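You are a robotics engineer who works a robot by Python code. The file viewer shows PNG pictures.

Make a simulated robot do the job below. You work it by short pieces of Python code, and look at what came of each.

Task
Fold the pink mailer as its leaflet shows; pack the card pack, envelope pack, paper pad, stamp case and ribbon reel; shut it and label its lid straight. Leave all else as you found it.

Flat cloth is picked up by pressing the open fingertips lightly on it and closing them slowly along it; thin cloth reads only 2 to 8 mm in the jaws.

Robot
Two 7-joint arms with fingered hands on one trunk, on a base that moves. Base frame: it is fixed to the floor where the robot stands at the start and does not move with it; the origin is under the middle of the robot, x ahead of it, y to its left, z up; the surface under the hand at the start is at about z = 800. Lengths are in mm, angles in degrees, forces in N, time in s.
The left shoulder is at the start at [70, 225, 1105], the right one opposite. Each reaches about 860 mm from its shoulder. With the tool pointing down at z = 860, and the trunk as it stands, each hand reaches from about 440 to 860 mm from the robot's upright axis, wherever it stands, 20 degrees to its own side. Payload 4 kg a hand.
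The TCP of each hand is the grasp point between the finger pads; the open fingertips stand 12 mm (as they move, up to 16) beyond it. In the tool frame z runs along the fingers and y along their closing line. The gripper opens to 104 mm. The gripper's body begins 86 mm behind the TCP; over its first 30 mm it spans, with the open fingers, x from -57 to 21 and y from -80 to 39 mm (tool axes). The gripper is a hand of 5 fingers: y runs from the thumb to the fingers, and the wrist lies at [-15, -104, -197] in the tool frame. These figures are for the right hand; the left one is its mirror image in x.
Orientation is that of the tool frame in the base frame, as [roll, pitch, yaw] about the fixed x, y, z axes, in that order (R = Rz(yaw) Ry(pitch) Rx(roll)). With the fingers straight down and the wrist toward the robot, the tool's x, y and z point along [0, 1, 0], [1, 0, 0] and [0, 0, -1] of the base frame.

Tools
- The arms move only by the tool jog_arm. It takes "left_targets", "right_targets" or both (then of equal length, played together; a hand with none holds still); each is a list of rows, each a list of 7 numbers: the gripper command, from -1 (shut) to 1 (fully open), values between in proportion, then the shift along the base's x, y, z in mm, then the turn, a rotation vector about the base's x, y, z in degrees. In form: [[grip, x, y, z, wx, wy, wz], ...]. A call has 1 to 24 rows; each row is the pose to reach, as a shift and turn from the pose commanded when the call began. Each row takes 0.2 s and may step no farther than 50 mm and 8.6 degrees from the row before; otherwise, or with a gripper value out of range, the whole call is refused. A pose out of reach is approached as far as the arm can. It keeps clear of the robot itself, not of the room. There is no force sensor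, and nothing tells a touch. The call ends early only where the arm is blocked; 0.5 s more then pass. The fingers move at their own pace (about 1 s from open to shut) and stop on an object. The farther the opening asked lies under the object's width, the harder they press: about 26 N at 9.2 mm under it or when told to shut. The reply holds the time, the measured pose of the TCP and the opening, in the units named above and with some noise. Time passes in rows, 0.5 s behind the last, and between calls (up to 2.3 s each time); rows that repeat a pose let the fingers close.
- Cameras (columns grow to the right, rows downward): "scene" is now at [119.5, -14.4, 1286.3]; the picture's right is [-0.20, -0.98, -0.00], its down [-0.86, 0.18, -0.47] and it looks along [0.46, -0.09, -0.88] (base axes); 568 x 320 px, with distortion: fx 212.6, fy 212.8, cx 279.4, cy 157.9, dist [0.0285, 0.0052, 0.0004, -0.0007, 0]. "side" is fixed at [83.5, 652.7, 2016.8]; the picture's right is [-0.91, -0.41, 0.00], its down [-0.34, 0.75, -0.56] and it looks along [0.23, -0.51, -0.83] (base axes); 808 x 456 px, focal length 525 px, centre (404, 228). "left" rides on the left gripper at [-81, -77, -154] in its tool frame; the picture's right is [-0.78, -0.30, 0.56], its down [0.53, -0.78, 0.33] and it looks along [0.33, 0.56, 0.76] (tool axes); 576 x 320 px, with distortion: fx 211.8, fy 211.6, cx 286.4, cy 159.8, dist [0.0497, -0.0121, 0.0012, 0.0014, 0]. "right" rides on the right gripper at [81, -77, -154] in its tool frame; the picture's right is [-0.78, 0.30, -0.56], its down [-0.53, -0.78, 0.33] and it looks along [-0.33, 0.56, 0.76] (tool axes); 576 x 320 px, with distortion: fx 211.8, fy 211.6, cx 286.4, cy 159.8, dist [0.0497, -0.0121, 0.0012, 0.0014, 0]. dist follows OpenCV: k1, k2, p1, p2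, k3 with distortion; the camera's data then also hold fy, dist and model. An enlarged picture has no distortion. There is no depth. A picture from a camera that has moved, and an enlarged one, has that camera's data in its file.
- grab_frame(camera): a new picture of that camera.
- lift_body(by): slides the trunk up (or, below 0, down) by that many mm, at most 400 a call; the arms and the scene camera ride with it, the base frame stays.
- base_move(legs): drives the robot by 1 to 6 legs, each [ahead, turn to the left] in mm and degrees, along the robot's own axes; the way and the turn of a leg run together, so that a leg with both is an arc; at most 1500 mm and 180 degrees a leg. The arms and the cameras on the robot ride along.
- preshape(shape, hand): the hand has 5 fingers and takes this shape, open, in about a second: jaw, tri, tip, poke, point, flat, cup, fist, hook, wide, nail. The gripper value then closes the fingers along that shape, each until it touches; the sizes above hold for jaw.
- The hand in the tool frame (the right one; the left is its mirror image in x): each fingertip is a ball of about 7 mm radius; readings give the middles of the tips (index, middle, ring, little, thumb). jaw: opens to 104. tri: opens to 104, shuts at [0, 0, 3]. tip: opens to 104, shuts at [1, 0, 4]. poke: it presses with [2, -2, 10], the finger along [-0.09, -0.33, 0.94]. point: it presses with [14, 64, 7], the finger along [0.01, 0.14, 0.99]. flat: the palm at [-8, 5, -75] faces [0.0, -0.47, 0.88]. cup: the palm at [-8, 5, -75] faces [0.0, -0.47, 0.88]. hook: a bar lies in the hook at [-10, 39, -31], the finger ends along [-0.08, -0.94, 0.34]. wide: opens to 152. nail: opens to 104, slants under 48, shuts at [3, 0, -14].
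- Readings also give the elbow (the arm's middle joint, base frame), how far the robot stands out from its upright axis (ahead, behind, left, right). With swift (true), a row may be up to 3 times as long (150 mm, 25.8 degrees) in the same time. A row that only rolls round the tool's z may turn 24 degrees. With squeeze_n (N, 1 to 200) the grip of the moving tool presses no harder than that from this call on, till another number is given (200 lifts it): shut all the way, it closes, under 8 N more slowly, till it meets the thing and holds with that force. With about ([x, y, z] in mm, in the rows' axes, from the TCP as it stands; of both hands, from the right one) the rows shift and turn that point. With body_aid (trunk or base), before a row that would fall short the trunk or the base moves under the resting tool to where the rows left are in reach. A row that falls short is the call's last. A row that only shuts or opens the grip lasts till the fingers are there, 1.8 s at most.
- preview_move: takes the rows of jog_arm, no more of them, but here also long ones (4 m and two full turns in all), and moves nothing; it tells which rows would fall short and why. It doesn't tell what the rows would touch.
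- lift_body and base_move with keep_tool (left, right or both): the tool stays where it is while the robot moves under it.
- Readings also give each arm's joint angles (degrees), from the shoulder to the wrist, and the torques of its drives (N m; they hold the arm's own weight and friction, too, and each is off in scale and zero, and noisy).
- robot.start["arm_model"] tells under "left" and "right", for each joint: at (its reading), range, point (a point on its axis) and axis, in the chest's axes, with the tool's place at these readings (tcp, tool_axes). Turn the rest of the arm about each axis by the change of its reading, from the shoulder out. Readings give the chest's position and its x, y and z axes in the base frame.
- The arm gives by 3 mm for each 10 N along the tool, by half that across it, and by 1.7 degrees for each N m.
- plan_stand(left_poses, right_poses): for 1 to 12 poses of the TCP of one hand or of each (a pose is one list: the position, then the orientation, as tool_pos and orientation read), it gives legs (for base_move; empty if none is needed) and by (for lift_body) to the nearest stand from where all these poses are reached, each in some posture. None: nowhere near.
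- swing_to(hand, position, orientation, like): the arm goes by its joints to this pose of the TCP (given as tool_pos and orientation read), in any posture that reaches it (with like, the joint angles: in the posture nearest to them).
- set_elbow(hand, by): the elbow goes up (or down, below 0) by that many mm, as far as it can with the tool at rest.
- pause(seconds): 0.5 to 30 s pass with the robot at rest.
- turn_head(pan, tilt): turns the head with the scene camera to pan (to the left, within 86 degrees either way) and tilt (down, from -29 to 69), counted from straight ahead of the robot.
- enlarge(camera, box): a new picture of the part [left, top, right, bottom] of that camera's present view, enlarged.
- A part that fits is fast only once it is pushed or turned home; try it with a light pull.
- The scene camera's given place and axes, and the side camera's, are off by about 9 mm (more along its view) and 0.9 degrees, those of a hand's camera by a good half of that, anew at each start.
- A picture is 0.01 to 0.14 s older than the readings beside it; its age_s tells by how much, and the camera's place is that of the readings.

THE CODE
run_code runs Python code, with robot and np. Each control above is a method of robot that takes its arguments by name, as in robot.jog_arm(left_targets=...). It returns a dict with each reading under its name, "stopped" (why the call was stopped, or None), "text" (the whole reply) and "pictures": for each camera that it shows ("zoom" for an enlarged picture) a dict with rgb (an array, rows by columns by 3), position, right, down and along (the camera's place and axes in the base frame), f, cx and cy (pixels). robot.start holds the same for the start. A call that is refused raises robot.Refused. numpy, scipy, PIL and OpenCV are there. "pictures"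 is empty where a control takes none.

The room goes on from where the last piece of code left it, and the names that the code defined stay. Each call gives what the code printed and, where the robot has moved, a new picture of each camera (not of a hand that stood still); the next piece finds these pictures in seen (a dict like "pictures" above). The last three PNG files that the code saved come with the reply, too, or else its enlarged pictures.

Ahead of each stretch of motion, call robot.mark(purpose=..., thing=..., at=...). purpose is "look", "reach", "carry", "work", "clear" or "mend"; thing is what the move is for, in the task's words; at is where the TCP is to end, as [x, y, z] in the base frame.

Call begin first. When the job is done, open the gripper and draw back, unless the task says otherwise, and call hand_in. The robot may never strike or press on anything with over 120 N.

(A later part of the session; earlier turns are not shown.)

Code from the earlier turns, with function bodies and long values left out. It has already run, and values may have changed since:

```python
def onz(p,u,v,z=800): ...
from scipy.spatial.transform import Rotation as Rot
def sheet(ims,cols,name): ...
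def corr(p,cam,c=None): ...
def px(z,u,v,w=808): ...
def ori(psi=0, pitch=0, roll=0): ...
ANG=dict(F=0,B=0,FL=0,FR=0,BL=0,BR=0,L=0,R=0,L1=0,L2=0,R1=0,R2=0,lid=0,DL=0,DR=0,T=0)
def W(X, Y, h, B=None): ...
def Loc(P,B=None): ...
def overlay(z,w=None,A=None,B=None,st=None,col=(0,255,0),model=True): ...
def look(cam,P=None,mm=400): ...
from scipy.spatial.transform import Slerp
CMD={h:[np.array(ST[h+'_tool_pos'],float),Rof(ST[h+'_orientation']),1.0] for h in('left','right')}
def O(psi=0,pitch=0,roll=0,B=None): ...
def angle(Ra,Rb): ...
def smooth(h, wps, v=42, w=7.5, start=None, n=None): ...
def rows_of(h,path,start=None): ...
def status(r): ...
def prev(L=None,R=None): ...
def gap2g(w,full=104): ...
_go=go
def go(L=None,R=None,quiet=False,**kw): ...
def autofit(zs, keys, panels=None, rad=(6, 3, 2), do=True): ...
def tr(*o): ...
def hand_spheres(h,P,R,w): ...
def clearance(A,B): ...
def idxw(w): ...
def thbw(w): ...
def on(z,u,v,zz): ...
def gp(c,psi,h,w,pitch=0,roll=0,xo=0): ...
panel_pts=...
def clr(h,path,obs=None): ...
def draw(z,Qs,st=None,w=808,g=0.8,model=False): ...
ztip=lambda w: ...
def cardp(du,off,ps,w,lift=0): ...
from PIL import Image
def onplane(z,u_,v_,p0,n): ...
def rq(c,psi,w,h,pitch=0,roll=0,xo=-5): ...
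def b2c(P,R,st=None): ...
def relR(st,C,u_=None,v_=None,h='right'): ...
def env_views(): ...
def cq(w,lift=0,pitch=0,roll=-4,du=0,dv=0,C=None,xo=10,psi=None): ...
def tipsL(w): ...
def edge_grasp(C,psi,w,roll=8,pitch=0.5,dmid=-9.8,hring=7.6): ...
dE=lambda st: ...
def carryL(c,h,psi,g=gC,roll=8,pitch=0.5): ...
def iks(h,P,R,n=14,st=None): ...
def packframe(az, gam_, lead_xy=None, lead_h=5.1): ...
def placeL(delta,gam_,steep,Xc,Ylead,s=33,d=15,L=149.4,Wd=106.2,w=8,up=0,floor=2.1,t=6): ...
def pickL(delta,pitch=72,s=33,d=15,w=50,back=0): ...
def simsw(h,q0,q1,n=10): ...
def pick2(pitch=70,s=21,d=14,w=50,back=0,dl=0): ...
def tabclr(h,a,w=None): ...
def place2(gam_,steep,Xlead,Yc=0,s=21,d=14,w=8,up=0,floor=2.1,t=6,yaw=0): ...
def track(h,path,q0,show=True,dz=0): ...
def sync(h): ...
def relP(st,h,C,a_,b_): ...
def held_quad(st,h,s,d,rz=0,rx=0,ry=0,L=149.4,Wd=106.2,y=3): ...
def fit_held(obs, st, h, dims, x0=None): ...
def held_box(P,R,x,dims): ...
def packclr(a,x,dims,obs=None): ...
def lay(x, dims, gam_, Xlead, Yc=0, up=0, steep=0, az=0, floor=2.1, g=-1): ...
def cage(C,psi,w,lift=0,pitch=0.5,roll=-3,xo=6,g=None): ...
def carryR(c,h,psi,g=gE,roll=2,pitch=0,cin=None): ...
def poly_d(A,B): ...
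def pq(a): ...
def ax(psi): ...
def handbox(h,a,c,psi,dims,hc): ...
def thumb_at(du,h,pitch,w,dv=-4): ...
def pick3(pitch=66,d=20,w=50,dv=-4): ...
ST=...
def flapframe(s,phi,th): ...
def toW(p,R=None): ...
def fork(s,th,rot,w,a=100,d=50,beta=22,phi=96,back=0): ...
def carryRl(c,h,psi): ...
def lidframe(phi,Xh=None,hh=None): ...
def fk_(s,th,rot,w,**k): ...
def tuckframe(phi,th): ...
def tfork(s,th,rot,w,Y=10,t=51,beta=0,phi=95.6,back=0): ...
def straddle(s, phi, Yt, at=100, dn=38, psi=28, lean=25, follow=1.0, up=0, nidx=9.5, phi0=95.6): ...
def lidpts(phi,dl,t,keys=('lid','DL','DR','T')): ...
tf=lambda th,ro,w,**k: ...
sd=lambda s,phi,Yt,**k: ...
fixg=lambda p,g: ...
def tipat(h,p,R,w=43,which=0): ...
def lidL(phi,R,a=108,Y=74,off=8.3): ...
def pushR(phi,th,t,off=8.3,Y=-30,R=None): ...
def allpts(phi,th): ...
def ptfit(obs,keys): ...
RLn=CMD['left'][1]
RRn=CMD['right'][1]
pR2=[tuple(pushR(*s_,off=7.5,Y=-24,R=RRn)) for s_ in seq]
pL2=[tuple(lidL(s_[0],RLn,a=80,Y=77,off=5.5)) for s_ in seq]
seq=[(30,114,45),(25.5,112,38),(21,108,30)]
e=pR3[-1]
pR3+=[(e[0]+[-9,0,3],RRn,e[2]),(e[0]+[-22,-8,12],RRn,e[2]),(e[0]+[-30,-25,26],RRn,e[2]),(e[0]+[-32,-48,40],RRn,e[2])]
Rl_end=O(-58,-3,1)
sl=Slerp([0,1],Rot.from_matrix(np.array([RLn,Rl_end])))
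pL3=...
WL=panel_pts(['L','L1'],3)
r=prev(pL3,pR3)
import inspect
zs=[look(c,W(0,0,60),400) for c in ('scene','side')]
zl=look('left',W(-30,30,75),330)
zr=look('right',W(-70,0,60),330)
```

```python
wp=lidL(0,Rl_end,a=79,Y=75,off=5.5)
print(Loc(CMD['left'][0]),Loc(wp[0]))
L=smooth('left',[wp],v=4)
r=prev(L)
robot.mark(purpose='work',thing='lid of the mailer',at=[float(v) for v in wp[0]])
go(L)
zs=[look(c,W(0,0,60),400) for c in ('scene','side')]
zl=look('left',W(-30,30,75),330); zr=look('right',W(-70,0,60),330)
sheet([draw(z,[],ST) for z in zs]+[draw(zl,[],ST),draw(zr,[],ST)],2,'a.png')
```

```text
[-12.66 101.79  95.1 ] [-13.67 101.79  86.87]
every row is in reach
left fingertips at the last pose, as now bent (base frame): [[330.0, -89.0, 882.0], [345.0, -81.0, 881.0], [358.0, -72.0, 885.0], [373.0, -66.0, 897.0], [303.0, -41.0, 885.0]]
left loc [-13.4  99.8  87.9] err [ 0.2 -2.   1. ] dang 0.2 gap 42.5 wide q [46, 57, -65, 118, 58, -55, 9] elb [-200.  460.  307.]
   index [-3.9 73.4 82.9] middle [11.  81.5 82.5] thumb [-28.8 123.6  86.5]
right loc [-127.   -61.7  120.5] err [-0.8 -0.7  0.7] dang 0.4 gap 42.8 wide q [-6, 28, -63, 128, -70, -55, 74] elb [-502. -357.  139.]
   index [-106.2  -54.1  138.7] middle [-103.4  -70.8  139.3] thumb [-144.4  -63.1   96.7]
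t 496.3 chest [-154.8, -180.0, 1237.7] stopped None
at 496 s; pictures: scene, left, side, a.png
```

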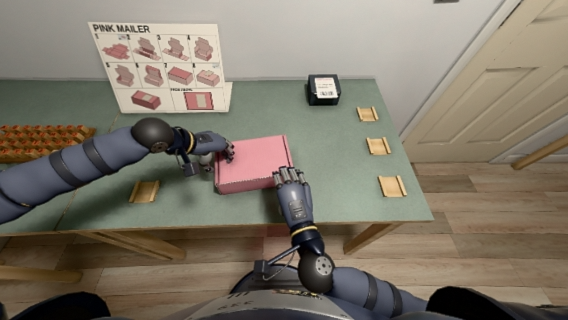

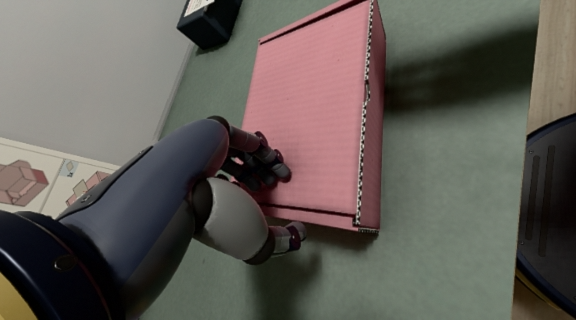

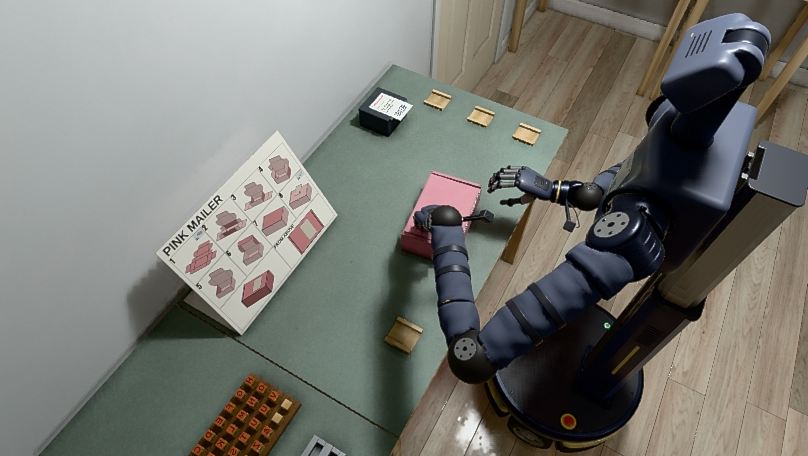

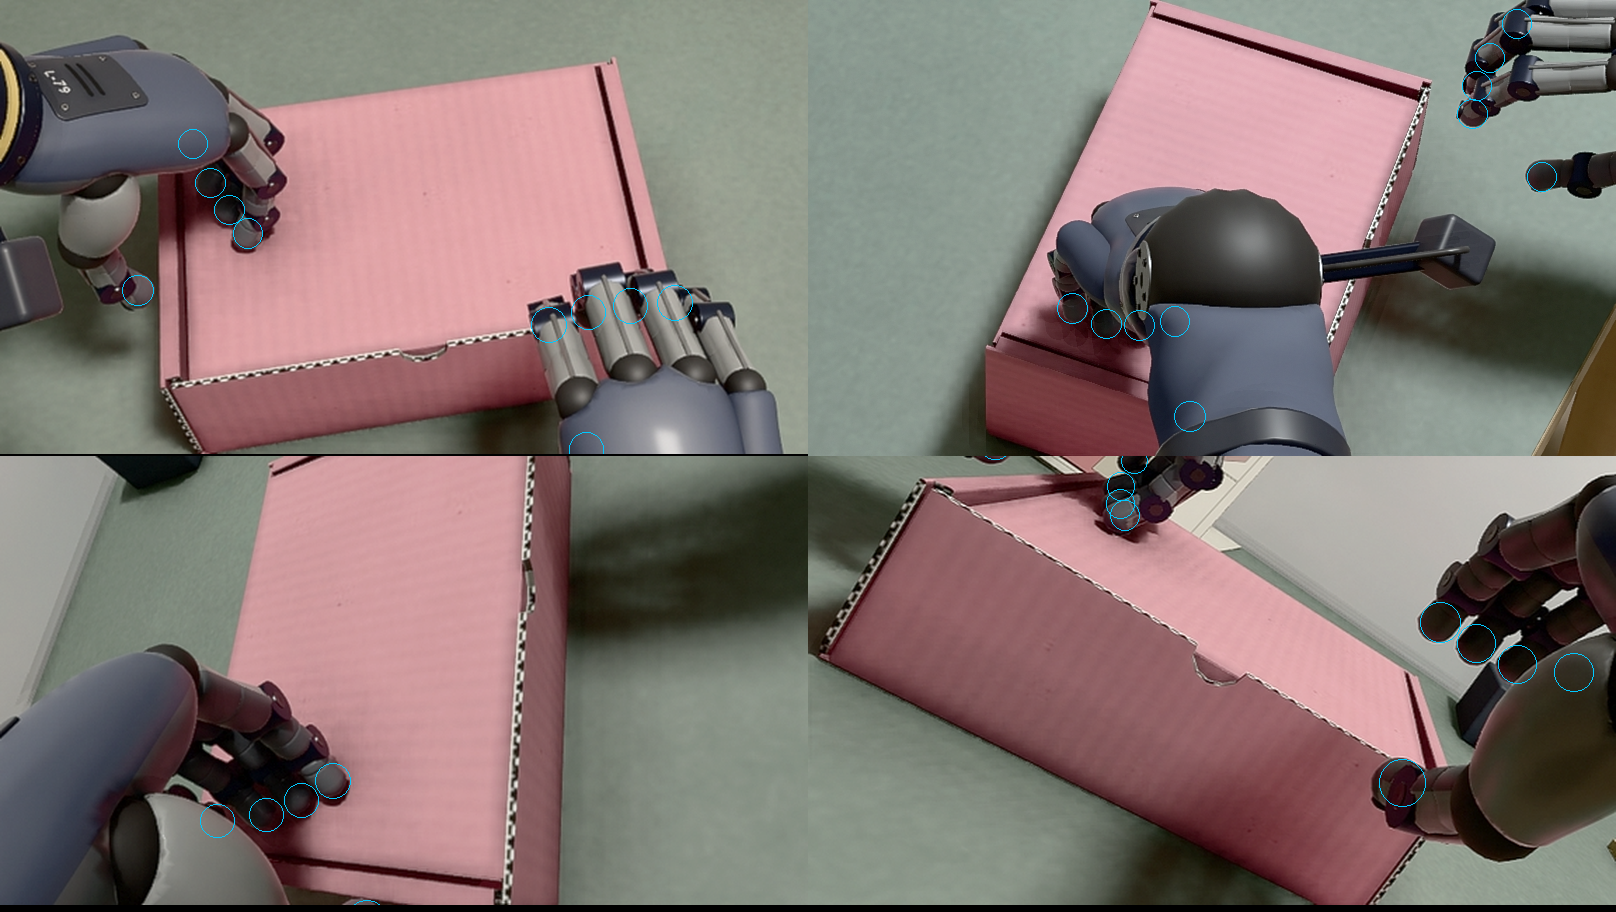

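```python
P,R,g=CMD['left']
L=[(P+[0,0,d],R,g) for d in (3,8,16,28,42)]
robot.mark(purpose='clear',thing='lid of the mailer',at=[float(v) for v in L[-1][0]])
go(L)
zs=[look(c,W(0,0,60),400) for c in ('scene','side')]
zl=look('left',W(-30,30,75),330); zr=look('right',W(-70,0,60),330)
sheet([draw(z,[],ST) for z in zs]+[draw(zl,[],ST),draw(zr,[],ST)],2,'a.png')
```

```text
left loc [-13.8 101.9 127.8] err [-0.1  0.1 -1.1] dang 0.1 gap 41.6 wide q [50, 58, -63, 121, 62, -60, 10] elb [-193.  464.  322.]
   index [ -3.2  74.6 121. ] middle [ 10.6  83.6 122.3] thumb [-29.2 125.7 126.5]
right loc [-126.5  -61.9  120.3] err [-0.3 -0.8  0.5] dang 0.3 gap 42.8 wide q [-6, 28, -63, 128, -70, -55, 74] elb [-502. -357.  139.]
   index [-105.7  -54.2  138.4] middle [-102.9  -70.9  139.1] thumb [-144.   -63.2   96.5]
t 497.9 chest [-154.1, -180.0, 1237.6] stopped None
at 498 s; pictures: scene, left, side, a.png
```

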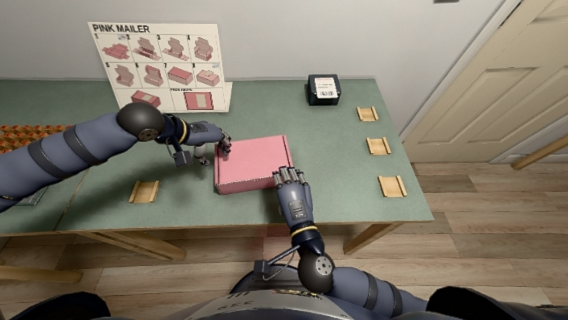

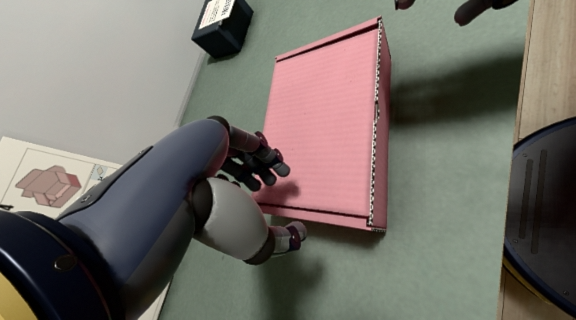

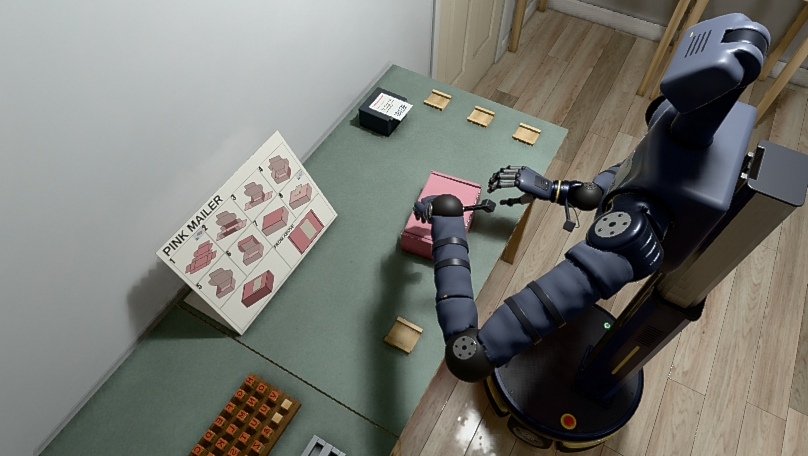

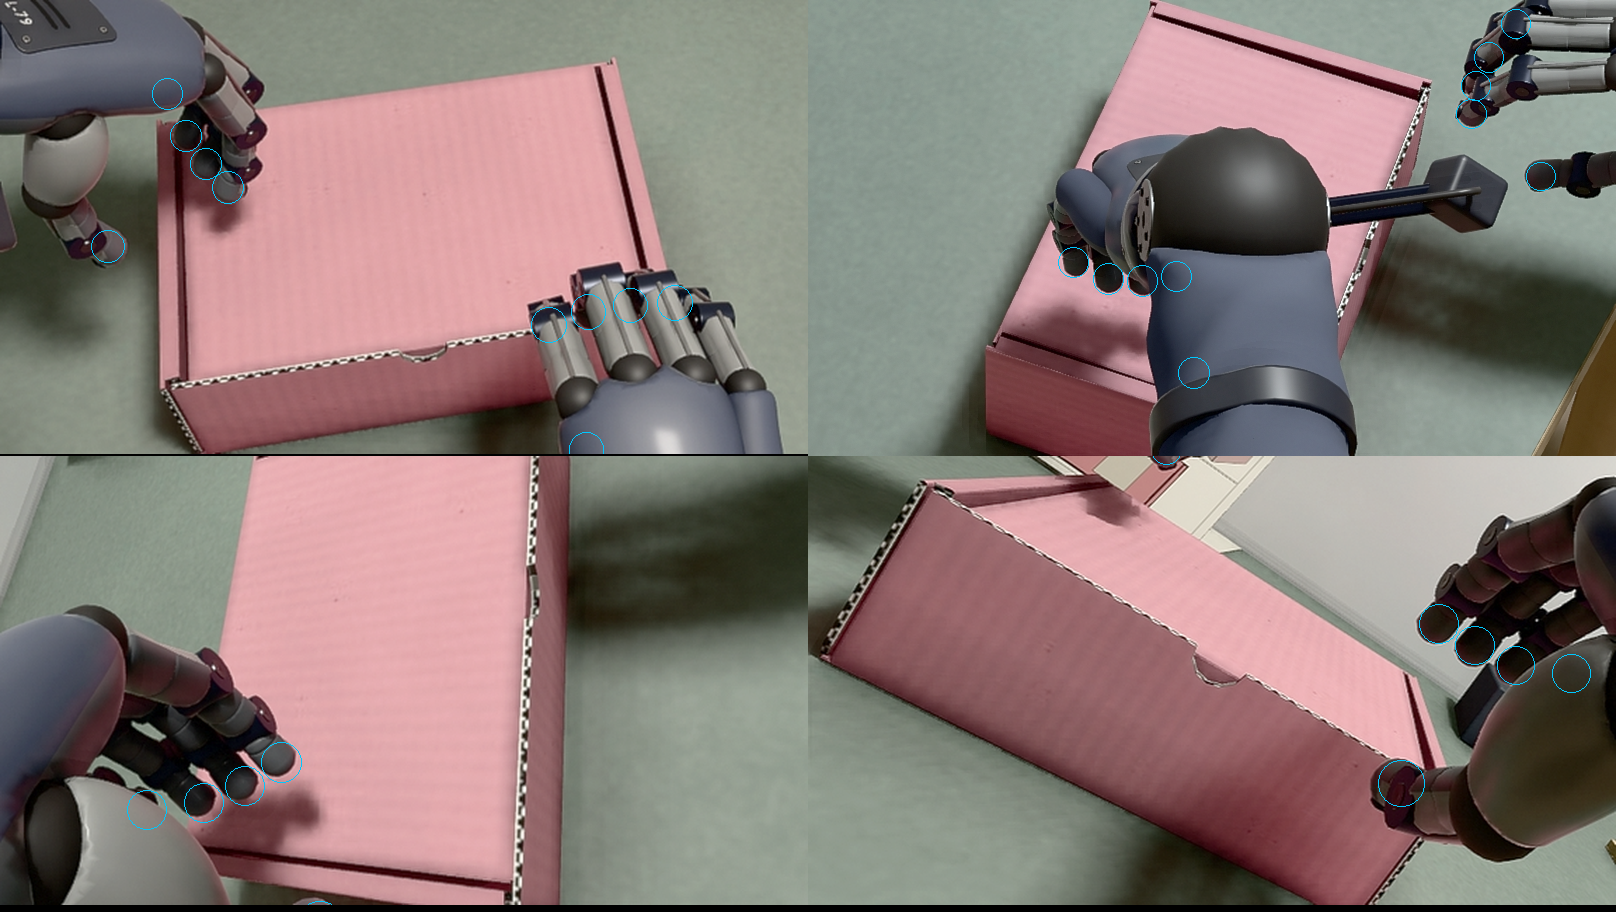

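```python
ANG['lid']=90.8+1; ANG['DL']=ANG['DR']=90
zs=[look(c,W(0,0,60),330) for c in ('scene','side')]
zl=look('left',W(-50,30,75),230); zr=look('right',W(-70,30,70),200)
sheet([draw(z,[],ST,model=True) for z in zs]+[draw(zl,[],ST,model=True),draw(zr,[],ST,model=True)],2,'a.png')
def ez(cam,box):
    r=robot.enlarge(camera=cam,box=box); return r['pictures']['zoom']
z1=ez('scene',[160,55,240,115]); z2=ez('side',[270,165,345,260])
I1=Image.fromarray(z1['rgb']); I2=Image.fromarray(z2['rgb']); print(I1.size,I2.size)
sheet([I1.resize((I1.width*2,I1.height*2),Image.LANCZOS),I2.resize((int(I2.width*1.6),int(I2.height*1.6)),Image.LANCZOS)],2,'b.png')
LABC=np.array([638,-469,875.])
zA=[look(c,LABC,230) for c in ('scene','side','left')]
labq=np.array([[698.6,-436.6,875],[692,-513.4,875],[578.4,-502.1,875],[585,-425.1,875]])
sheet([draw(z,[labq],None,g=1.2) for z in zA],2,'c.png')
```

```text
(568, 319) (808, 456)
at 498 s; pictures: a.png, c.png
```

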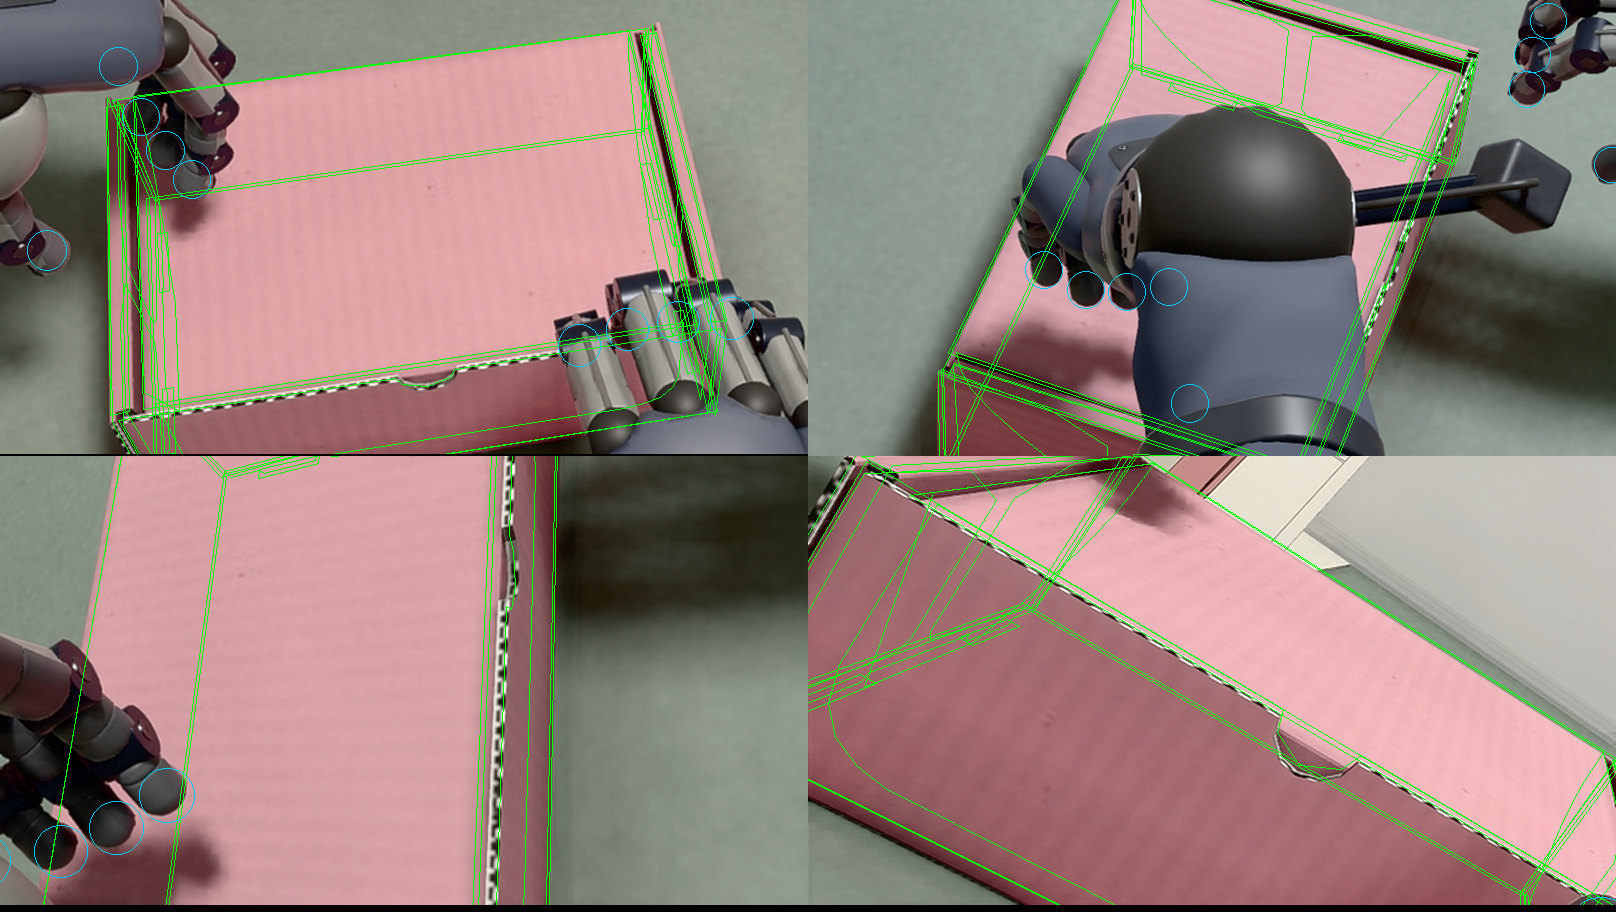

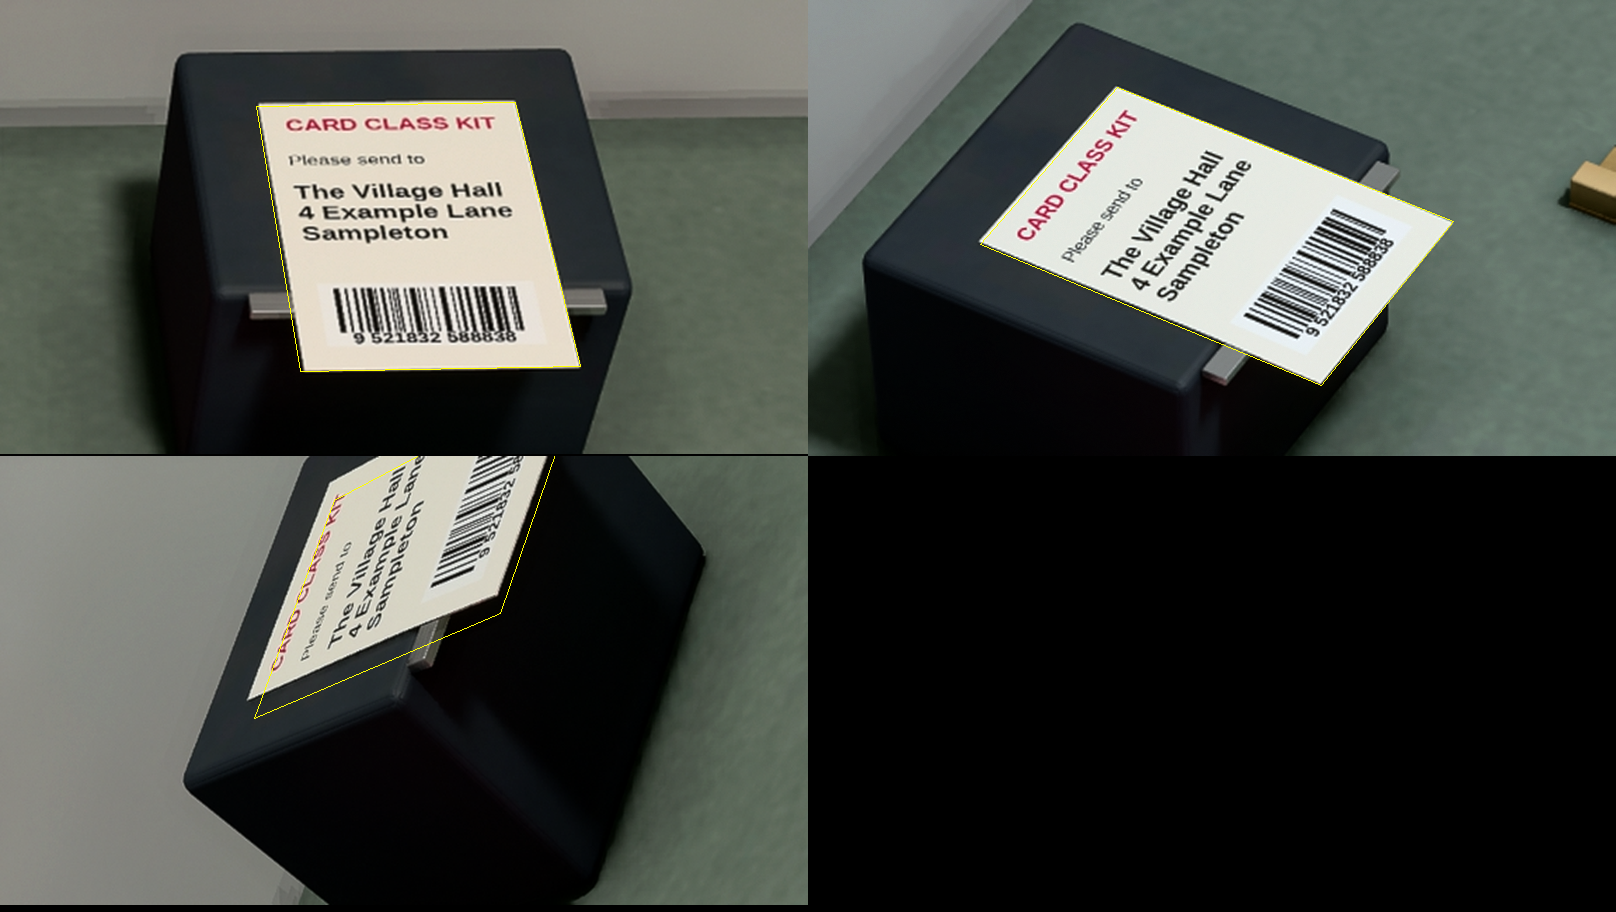

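```python
z1=ez('scene',[176,84,226,114]); z2=ez('side',[280,205,330,258]); z3=ez('scene',[190,60,230,88]); z4=ez('scene',[120,84,170,114]); z5=ez('side',[275,170,325,215]); z6=ez('side',[230,265,285,312])
ims=[Image.fromarray(z['rgb']) for z in (z1,z2,z3,z5,z4,z6)]
print([i.size for i in ims])
ims=[i.resize((808,int(i.height*808/i.width)),Image.LANCZOS) if i.width>i.height*1.5 else i.resize((int(i.width*480/i.height),480),Image.LANCZOS) for i in ims]
sheet(ims,2,'a.png')
```

```text
[(568, 319), (808, 456), (568, 319), (808, 456), (568, 319), (808, 456)]
at 498 s; pictures: a.png
```

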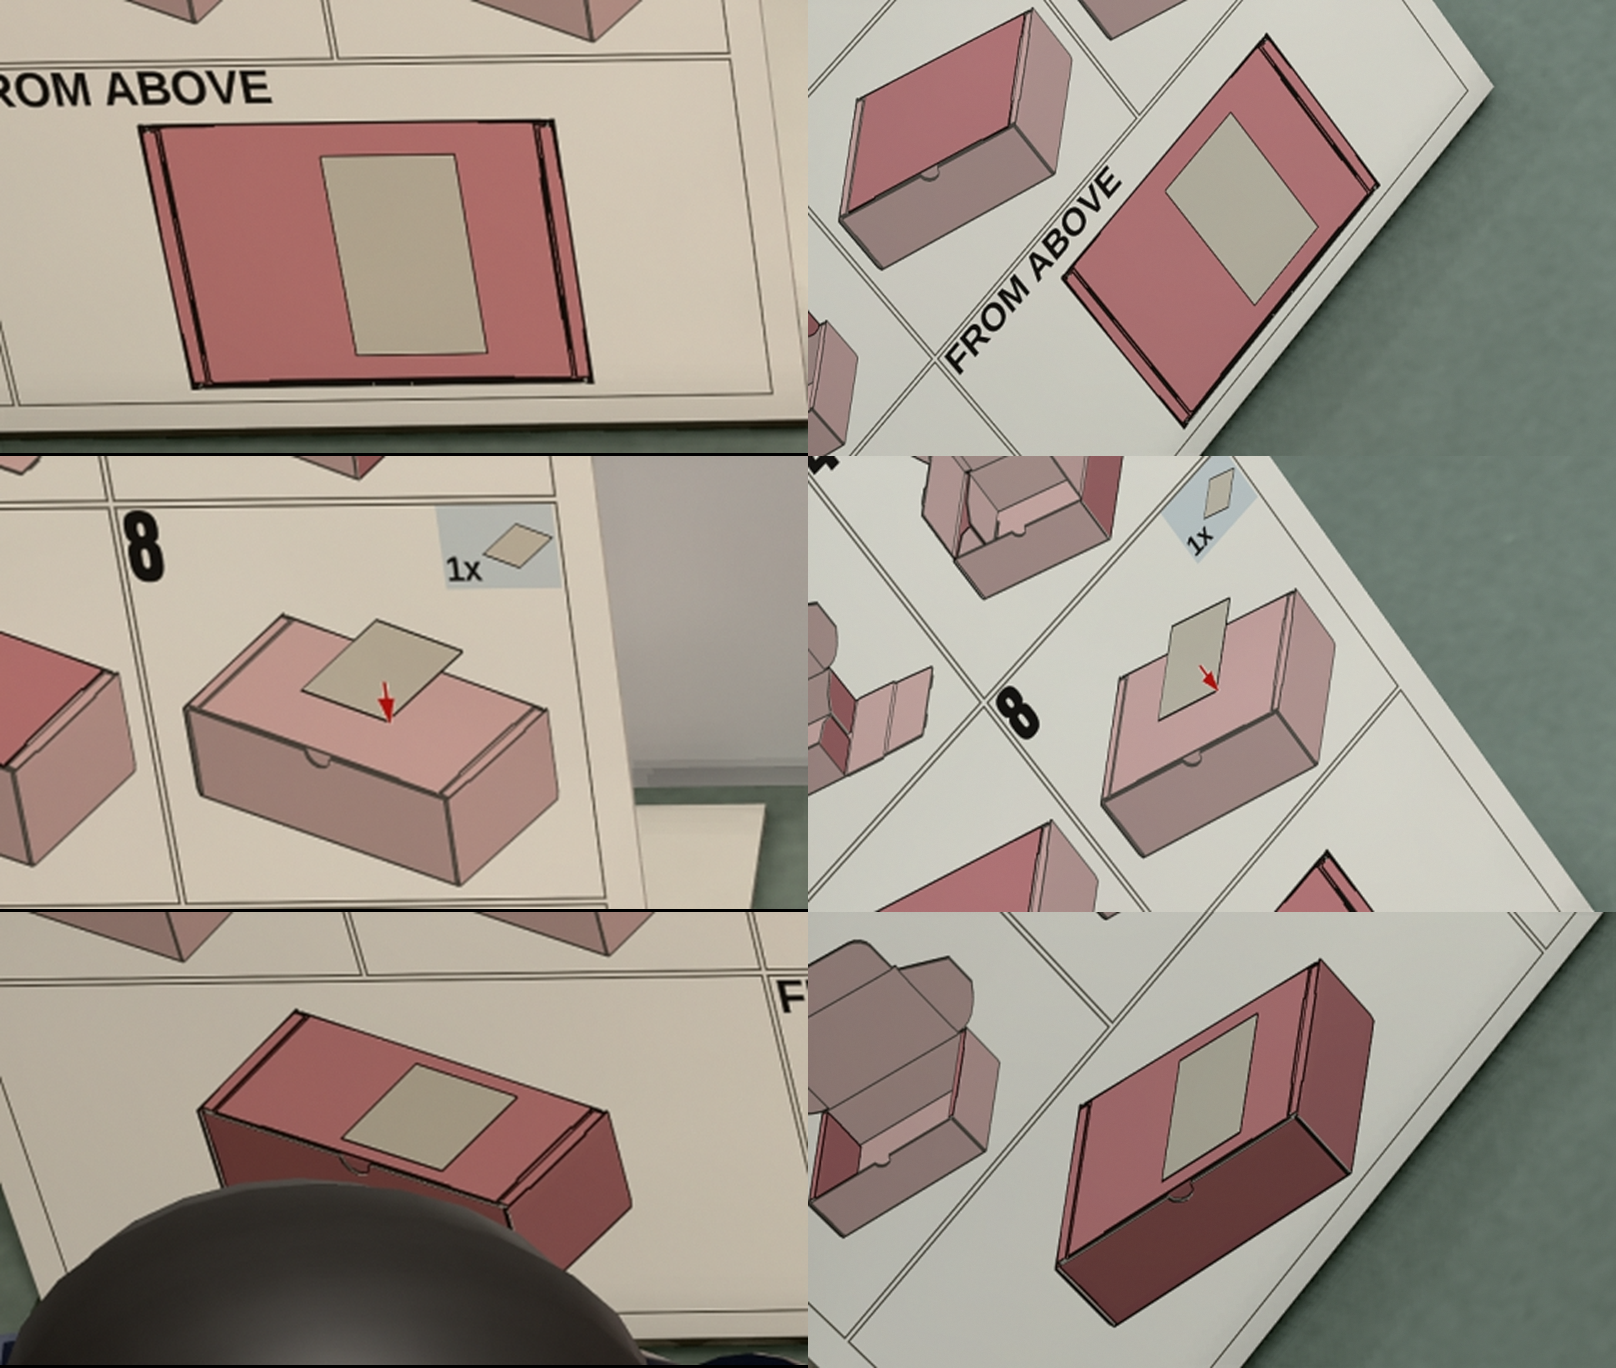

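```python
import cv2
src=np.float32([[138,125],[554,120],[594,383],[192,389]]); dst=np.float32([[76.5,118],[76.5,-118],[-76.5,-118],[-76.5,118]])
H=cv2.getPerspectiveTransform(src,dst); q=cv2.perspectiveTransform(np.float32([[[320,156],[455,154],[488,353],[357,355]]]),H)[0]; print(q.round(1),q.mean(0))
src=np.float32([[1062,276],[1267,34],[1380,186],[1185,428]])
H=cv2.getPerspectiveTransform(src,dst); q=cv2.perspectiveTransform(np.float32([[[1165,191],[1231,112],[1318,226],[1255,305]]]),H)[0]; print(q.round(1),q.mean(0))
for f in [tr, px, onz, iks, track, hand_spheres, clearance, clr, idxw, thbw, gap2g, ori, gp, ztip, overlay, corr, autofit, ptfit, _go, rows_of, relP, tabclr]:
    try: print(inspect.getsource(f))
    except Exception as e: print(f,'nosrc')
```

```text
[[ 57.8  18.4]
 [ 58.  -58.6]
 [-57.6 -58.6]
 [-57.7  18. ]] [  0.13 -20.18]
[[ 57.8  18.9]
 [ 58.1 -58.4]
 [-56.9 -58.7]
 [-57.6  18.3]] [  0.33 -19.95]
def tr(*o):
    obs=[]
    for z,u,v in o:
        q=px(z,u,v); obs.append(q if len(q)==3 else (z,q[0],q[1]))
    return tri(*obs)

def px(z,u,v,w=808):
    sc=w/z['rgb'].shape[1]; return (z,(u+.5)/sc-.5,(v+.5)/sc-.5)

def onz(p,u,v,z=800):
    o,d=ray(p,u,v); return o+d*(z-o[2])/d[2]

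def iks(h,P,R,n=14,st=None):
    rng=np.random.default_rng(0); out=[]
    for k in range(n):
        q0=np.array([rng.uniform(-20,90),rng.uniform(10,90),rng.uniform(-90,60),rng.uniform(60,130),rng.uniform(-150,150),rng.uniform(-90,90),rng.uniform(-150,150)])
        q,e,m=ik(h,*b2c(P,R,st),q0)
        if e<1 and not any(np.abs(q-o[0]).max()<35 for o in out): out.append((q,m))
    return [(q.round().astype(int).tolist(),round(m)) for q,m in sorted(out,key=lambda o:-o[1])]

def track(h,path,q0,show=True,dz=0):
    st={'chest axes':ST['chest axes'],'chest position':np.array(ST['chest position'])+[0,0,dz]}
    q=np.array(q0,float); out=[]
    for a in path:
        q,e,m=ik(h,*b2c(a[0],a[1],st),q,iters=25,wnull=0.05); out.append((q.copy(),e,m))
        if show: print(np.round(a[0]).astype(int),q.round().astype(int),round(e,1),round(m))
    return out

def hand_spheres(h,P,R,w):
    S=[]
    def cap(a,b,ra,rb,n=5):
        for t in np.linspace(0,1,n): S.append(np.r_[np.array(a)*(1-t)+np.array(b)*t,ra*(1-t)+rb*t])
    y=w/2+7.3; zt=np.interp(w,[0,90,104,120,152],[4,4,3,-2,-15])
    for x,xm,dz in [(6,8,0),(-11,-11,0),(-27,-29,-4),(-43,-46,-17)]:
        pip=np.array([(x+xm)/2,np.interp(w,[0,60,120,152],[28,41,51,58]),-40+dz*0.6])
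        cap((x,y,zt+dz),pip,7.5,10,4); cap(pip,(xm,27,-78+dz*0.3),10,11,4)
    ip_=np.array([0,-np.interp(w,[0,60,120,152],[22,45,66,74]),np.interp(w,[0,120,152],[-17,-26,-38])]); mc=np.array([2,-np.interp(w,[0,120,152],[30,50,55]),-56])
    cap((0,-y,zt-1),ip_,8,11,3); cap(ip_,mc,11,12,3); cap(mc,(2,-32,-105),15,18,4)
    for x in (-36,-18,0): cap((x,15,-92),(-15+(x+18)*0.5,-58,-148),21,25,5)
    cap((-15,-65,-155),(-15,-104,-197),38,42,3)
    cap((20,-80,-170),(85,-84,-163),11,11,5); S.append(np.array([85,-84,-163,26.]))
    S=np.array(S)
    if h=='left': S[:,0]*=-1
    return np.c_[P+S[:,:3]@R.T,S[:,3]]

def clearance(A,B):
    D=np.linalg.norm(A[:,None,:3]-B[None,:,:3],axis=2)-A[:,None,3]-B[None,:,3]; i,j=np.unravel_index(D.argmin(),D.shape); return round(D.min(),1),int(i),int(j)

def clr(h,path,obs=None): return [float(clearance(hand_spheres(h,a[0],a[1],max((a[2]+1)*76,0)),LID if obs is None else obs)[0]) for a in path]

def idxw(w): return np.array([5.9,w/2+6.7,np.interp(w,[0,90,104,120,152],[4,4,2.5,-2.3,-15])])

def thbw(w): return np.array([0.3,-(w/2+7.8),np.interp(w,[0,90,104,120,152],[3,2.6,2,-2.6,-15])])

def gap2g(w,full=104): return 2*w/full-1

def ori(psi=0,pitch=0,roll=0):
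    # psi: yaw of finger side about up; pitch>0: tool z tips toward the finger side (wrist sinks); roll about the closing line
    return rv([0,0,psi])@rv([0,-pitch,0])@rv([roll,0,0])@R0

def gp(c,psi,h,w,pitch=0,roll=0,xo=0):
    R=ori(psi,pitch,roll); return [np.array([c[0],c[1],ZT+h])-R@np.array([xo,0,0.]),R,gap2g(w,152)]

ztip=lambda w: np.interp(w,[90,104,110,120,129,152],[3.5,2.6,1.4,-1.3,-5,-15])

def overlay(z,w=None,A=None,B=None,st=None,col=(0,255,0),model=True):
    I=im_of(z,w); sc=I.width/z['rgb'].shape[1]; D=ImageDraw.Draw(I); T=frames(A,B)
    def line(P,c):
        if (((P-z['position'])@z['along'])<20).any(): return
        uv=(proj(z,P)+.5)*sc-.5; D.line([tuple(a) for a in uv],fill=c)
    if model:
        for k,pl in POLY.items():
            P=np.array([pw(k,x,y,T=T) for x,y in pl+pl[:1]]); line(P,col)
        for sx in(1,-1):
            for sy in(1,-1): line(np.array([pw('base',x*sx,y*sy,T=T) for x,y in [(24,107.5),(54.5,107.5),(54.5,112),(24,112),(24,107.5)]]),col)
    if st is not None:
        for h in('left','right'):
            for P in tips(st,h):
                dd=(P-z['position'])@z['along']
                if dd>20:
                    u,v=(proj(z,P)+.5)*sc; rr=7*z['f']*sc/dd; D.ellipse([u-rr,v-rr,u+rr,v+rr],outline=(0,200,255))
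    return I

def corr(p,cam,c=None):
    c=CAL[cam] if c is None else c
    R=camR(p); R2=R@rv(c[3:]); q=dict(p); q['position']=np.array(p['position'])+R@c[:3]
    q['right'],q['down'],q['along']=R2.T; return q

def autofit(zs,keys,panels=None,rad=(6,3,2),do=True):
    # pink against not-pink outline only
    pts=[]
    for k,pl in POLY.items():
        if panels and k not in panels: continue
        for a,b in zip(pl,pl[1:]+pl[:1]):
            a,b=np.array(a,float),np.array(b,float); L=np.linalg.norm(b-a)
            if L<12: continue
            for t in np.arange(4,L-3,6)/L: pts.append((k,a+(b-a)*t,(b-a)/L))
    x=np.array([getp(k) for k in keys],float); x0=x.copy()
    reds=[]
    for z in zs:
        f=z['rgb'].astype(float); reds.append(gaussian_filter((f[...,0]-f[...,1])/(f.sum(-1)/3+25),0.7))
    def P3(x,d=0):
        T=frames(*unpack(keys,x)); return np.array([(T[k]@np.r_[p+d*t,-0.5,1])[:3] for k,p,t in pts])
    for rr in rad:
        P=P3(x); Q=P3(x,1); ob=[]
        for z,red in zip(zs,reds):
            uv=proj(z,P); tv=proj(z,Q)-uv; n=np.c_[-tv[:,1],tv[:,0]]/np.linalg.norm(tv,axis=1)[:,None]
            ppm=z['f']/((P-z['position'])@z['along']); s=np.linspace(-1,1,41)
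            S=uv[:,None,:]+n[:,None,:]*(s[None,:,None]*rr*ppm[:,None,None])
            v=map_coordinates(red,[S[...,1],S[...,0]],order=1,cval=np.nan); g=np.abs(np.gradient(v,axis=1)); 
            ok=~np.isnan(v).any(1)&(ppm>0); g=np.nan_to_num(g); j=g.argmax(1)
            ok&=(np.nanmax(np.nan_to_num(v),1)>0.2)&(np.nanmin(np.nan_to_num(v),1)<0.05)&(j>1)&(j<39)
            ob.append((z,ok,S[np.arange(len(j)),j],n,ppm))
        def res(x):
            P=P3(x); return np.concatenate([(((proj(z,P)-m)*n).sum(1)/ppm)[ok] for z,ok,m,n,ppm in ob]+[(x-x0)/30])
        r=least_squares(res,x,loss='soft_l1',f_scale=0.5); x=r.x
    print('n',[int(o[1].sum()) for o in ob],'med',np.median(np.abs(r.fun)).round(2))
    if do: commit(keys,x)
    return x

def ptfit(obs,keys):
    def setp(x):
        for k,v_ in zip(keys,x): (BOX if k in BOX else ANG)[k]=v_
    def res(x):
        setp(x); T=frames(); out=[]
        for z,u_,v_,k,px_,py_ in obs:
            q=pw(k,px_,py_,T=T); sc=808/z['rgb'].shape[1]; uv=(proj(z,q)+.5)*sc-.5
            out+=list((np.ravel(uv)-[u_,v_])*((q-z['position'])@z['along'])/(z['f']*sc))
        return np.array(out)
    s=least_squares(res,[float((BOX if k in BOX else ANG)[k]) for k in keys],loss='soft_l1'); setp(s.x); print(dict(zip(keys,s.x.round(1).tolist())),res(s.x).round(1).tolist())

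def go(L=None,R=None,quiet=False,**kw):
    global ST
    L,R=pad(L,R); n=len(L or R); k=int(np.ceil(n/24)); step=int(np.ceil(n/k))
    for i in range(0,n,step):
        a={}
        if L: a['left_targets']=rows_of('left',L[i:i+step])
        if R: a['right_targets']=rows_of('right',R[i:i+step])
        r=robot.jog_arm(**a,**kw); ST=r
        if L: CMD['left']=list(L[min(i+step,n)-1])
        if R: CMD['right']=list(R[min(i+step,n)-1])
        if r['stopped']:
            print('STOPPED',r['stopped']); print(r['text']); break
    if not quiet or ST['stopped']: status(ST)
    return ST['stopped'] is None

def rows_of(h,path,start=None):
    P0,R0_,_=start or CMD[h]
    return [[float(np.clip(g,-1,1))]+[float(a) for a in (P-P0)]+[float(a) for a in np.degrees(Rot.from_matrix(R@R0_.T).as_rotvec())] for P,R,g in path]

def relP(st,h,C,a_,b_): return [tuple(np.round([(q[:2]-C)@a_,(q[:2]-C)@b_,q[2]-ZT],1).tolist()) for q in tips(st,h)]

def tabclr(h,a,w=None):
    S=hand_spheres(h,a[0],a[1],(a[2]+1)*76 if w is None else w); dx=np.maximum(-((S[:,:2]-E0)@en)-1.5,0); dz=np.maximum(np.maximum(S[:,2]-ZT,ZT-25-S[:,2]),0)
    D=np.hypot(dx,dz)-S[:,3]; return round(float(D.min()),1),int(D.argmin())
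at 498 s; pictures: none, as the robot has not moved
```

```python
s,d=zA[0],zA[1]
for nm,a,b in [('FL',(258,103),(980-808,241)),('FR',(515,101),(1116-808,87)),('NR',(580,366),(1453-808,221)),('NL',(302,371),(1321-808,383)),('barL front top',(252,310),(1224-808,377)),('barL back',(249,294),(1204-808,369)),('barR front',(607,307),(1399-808,169))]:
    print(nm,tr((s,*a),(d,*b)))
LZ=875.0
labq=np.array([(on(s,*a,LZ)+on(d,*b,LZ))/2 for a,b in [((258,103),(172,241)),((515,101),(308,87)),((580,366),(645,221)),((302,371),(513,383))]]); print(labq.round(1))
LN=(labq[2]+labq[3])/2; LF=(labq[0]+labq[1])/2; la=(LF-LN)/np.linalg.norm(LF-LN); LPSI=np.degrees(np.arctan2(la[1],la[0])); lb=np.array([-la[1],la[0],0]); print(LN,LPSI,np.linalg.norm(LF-LN),np.linalg.norm(labq[0]-labq[1]))
for p in (58,62,66,69):
    R=ori(LPSI,p,0); P=LN+la*10
    print(p,iks('right',P,R),tabclr('right',[P,R,gap2g(30,152)]))
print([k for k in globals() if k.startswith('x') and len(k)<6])
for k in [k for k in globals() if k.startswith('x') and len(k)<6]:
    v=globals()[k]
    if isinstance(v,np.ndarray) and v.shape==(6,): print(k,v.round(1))
```

```text
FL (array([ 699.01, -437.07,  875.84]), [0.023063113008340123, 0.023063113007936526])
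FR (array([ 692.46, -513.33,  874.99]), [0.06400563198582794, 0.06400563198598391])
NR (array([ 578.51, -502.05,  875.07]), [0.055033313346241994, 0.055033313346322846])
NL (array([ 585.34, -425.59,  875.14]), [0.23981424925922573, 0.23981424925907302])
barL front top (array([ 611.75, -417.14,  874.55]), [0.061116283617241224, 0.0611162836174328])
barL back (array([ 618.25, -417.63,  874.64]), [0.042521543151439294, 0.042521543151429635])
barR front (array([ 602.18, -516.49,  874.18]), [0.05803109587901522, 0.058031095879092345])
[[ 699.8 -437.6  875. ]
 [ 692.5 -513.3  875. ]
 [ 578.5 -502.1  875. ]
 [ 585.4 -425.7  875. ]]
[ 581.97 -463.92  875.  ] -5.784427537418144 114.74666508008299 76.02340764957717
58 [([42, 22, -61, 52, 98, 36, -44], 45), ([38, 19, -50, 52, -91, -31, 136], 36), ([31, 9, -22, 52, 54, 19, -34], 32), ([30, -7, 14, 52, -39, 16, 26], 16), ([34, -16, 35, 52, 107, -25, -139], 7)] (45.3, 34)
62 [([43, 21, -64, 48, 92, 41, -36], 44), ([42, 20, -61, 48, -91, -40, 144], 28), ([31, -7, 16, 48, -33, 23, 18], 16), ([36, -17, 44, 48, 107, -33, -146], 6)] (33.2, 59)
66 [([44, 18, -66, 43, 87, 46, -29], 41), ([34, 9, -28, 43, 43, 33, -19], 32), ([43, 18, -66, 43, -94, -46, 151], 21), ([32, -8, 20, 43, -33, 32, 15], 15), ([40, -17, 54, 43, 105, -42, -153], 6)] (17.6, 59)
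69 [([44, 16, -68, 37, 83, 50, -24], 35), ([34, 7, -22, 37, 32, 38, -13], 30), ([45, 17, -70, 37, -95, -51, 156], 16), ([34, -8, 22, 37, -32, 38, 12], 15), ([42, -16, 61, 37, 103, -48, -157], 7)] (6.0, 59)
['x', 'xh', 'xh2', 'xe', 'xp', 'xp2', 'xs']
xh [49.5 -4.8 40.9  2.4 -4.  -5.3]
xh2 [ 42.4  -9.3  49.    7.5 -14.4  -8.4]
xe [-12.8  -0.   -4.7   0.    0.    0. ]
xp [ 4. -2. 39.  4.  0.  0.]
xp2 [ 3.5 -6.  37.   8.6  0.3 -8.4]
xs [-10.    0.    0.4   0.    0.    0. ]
at 498 s; pictures: none, as the robot has not moved
```

```python
def boxclr(h,a,w=None,top=78.5):
    S=hand_spheres(h,a[0],a[1],max((a[2]+1)*76,0) if w is None else w); Q=np.array([Loc(s[:3]) for s in S])
    d=np.maximum(np.abs(Q-[0,0,top/2])-[77,118.5,top/2],0); D=np.linalg.norm(d,axis=1)-S[:,3]; return round(float(D.min()),1),int(D.argmin())
PL=65
Rlab=ori(LPSI,PL,0); g30=gap2g(30,152)
Ppre=LN-la*32+[0,0,1.5]
wps=[([262,-350,935],ori(3,52,0),gap2g(38,152)),([420,-440,900],ori(-4,61,0),gap2g(32,152)),(Ppre,Rlab,g30)]
Rp=smooth('right',wps,v=40)
print(len(Rp),[boxclr('right',a)[0] for a in Rp],[tabclr('right',a)[0] for a in Rp])
o=track('right',Rp+[(LN+la*11+[0,0,1.5],Rlab,0)],ST['right_joint angles'])
r=prev(None,Rp+[(LN+la*11+[0,0,1.5],Rlab,g30)])
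print(ST['right_elbow'])
```

```text
12 [56.0, 51.2, 60.5, 76.3, 94.1, 108.3, 74.9, 47.9, 37.4, 42.4, 47.8, 51.0] [96.2, 101.2, 103.6, 103.1, 98.1, 90.2, 80.7, 67.9, 55.5, 44.5, 33.7, 23.0]
[ 224 -272  928] [ -6  34 -60 131 -69 -55  78] 0.0 13
[ 238 -308  933] [ -6  39 -56 132 -68 -54  82] 0.0 12
[ 254 -339  935] [ -6  43 -52 131 -67 -52  86] 0.0 13
[ 274 -364  934] [ -4  44 -49 128 -67 -51  91] 0.0 16
[ 301 -386  929] [ -2  44 -47 124 -68 -48  96] 0.0 20
[ 334 -406  921] [  1  43 -45 117 -70 -46 101] 0.0 27
[ 370 -423  912] [  4  40 -43 109 -74 -43 106] 0.0 35
[ 406 -436  903] [  8  37 -43 101 -78 -41 111] 0.0 43
[ 440 -445  896] [ 13  33 -43  92 -83 -39 117] 0.0 52
[ 476 -453  889] [ 19  30 -45  83 -87 -39 123] 0.0 49
[ 513 -458  883] [ 25  27 -48  73 -92 -39 131] 0.0 41
[ 550 -461  876] [ 32  23 -52  60 -96 -41 140] 0.0 32
[ 593 -465  876] [ 41  18 -59  44 -99 -42 150] 0.0 22
every row is in reach
right fingertips at the last pose, as now bent (base frame): [[608.0, -461.0, 900.0], [607.0, -478.0, 901.0], [602.0, -495.0, 903.0], [590.0, -509.0, 910.0], [583.0, -465.0, 849.0]]
[-143.8, -548.4, 939.7]
at 498 s; pictures: scene, side
```

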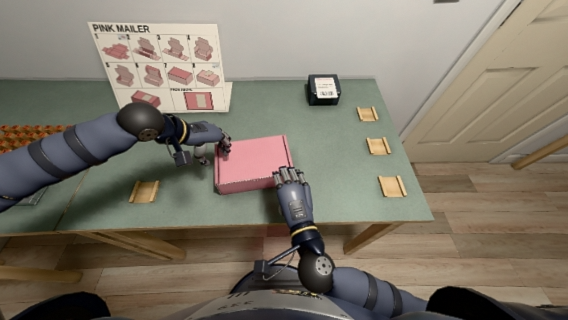

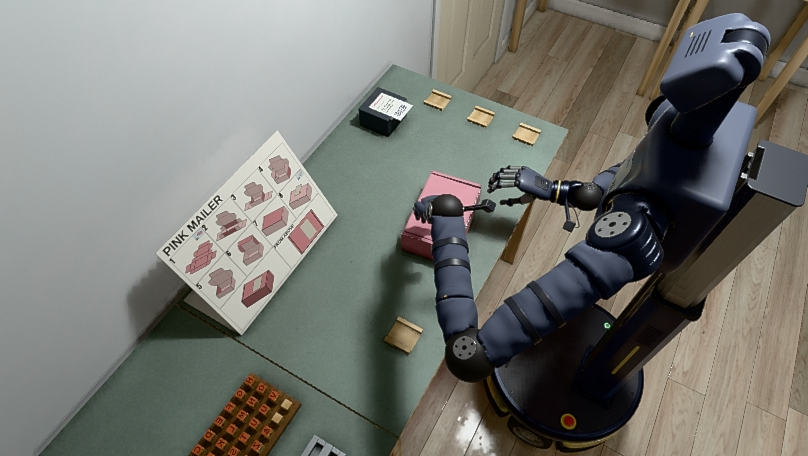

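```python
wps=[([280,-340,932],ori(3,52,0),gap2g(38,152)),([425,-436,900],ori(-4,61,0),gap2g(32,152)),(Ppre,Rlab,g30)]
Rp=smooth('right',wps,v=40)
print(len(Rp),[boxclr('right',a)[0] for a in Rp],[tabclr('right',a)[0] for a in Rp])
r=prev(None,Rp)
if not any('short' in k for k in r) and min(boxclr('right',a)[0] for a in Rp)>20:
    robot.mark(purpose='reach',thing='label',at=[float(v) for v in LN+la*12])
    go(None,Rp)
    zs=[look(c,LN,230) for c in ('scene','side','right')]
    sheet([draw(z,[labq],ST,g=1.0) for z in zs],2,'a.png')
```

```text
11 [48.2, 37.9, 49.6, 71.7, 93.4, 77.7, 48.7, 34.0, 39.4, 46.4, 51.0] [95.3, 99.2, 100.8, 99.2, 93.0, 84.3, 73.2, 58.5, 46.7, 34.9, 23.0]
every row is in reach
right fingertips at the last pose, as now bent (base frame): [[565.0, -457.0, 900.0], [564.0, -474.0, 901.0], [559.0, -490.0, 903.0], [547.0, -504.0, 910.0], [540.0, -460.0, 849.0]]
left loc [-14.  101.8 127.9] err [-0.3 -0.  -1. ] dang 0.1 gap 41.6 wide q [50, 58, -63, 121, 62, -60, 10] elb [-193.  464.  322.]
   index [ -3.5  74.4 121.1] middle [ 10.4  83.4 122.4] thumb [-29.4 125.5 126.6]
right loc [ 195.4 -306.8   77.1] err [0.1 1.2 1.1] dang 0.1 gap 30.6 wide q [32, 23, -51, 60, -97, -40, 140] elb [-304. -363.  180.]
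   index [ 209.  -302.8   95.4] middle [ 206.  -320.2   95.6] thumb [ 187.8 -305.9   55.1]
t 500.6 chest [-154.8, -180.2, 1238.4] stopped None
at 501 s; pictures: scene, right, side, a.png
```

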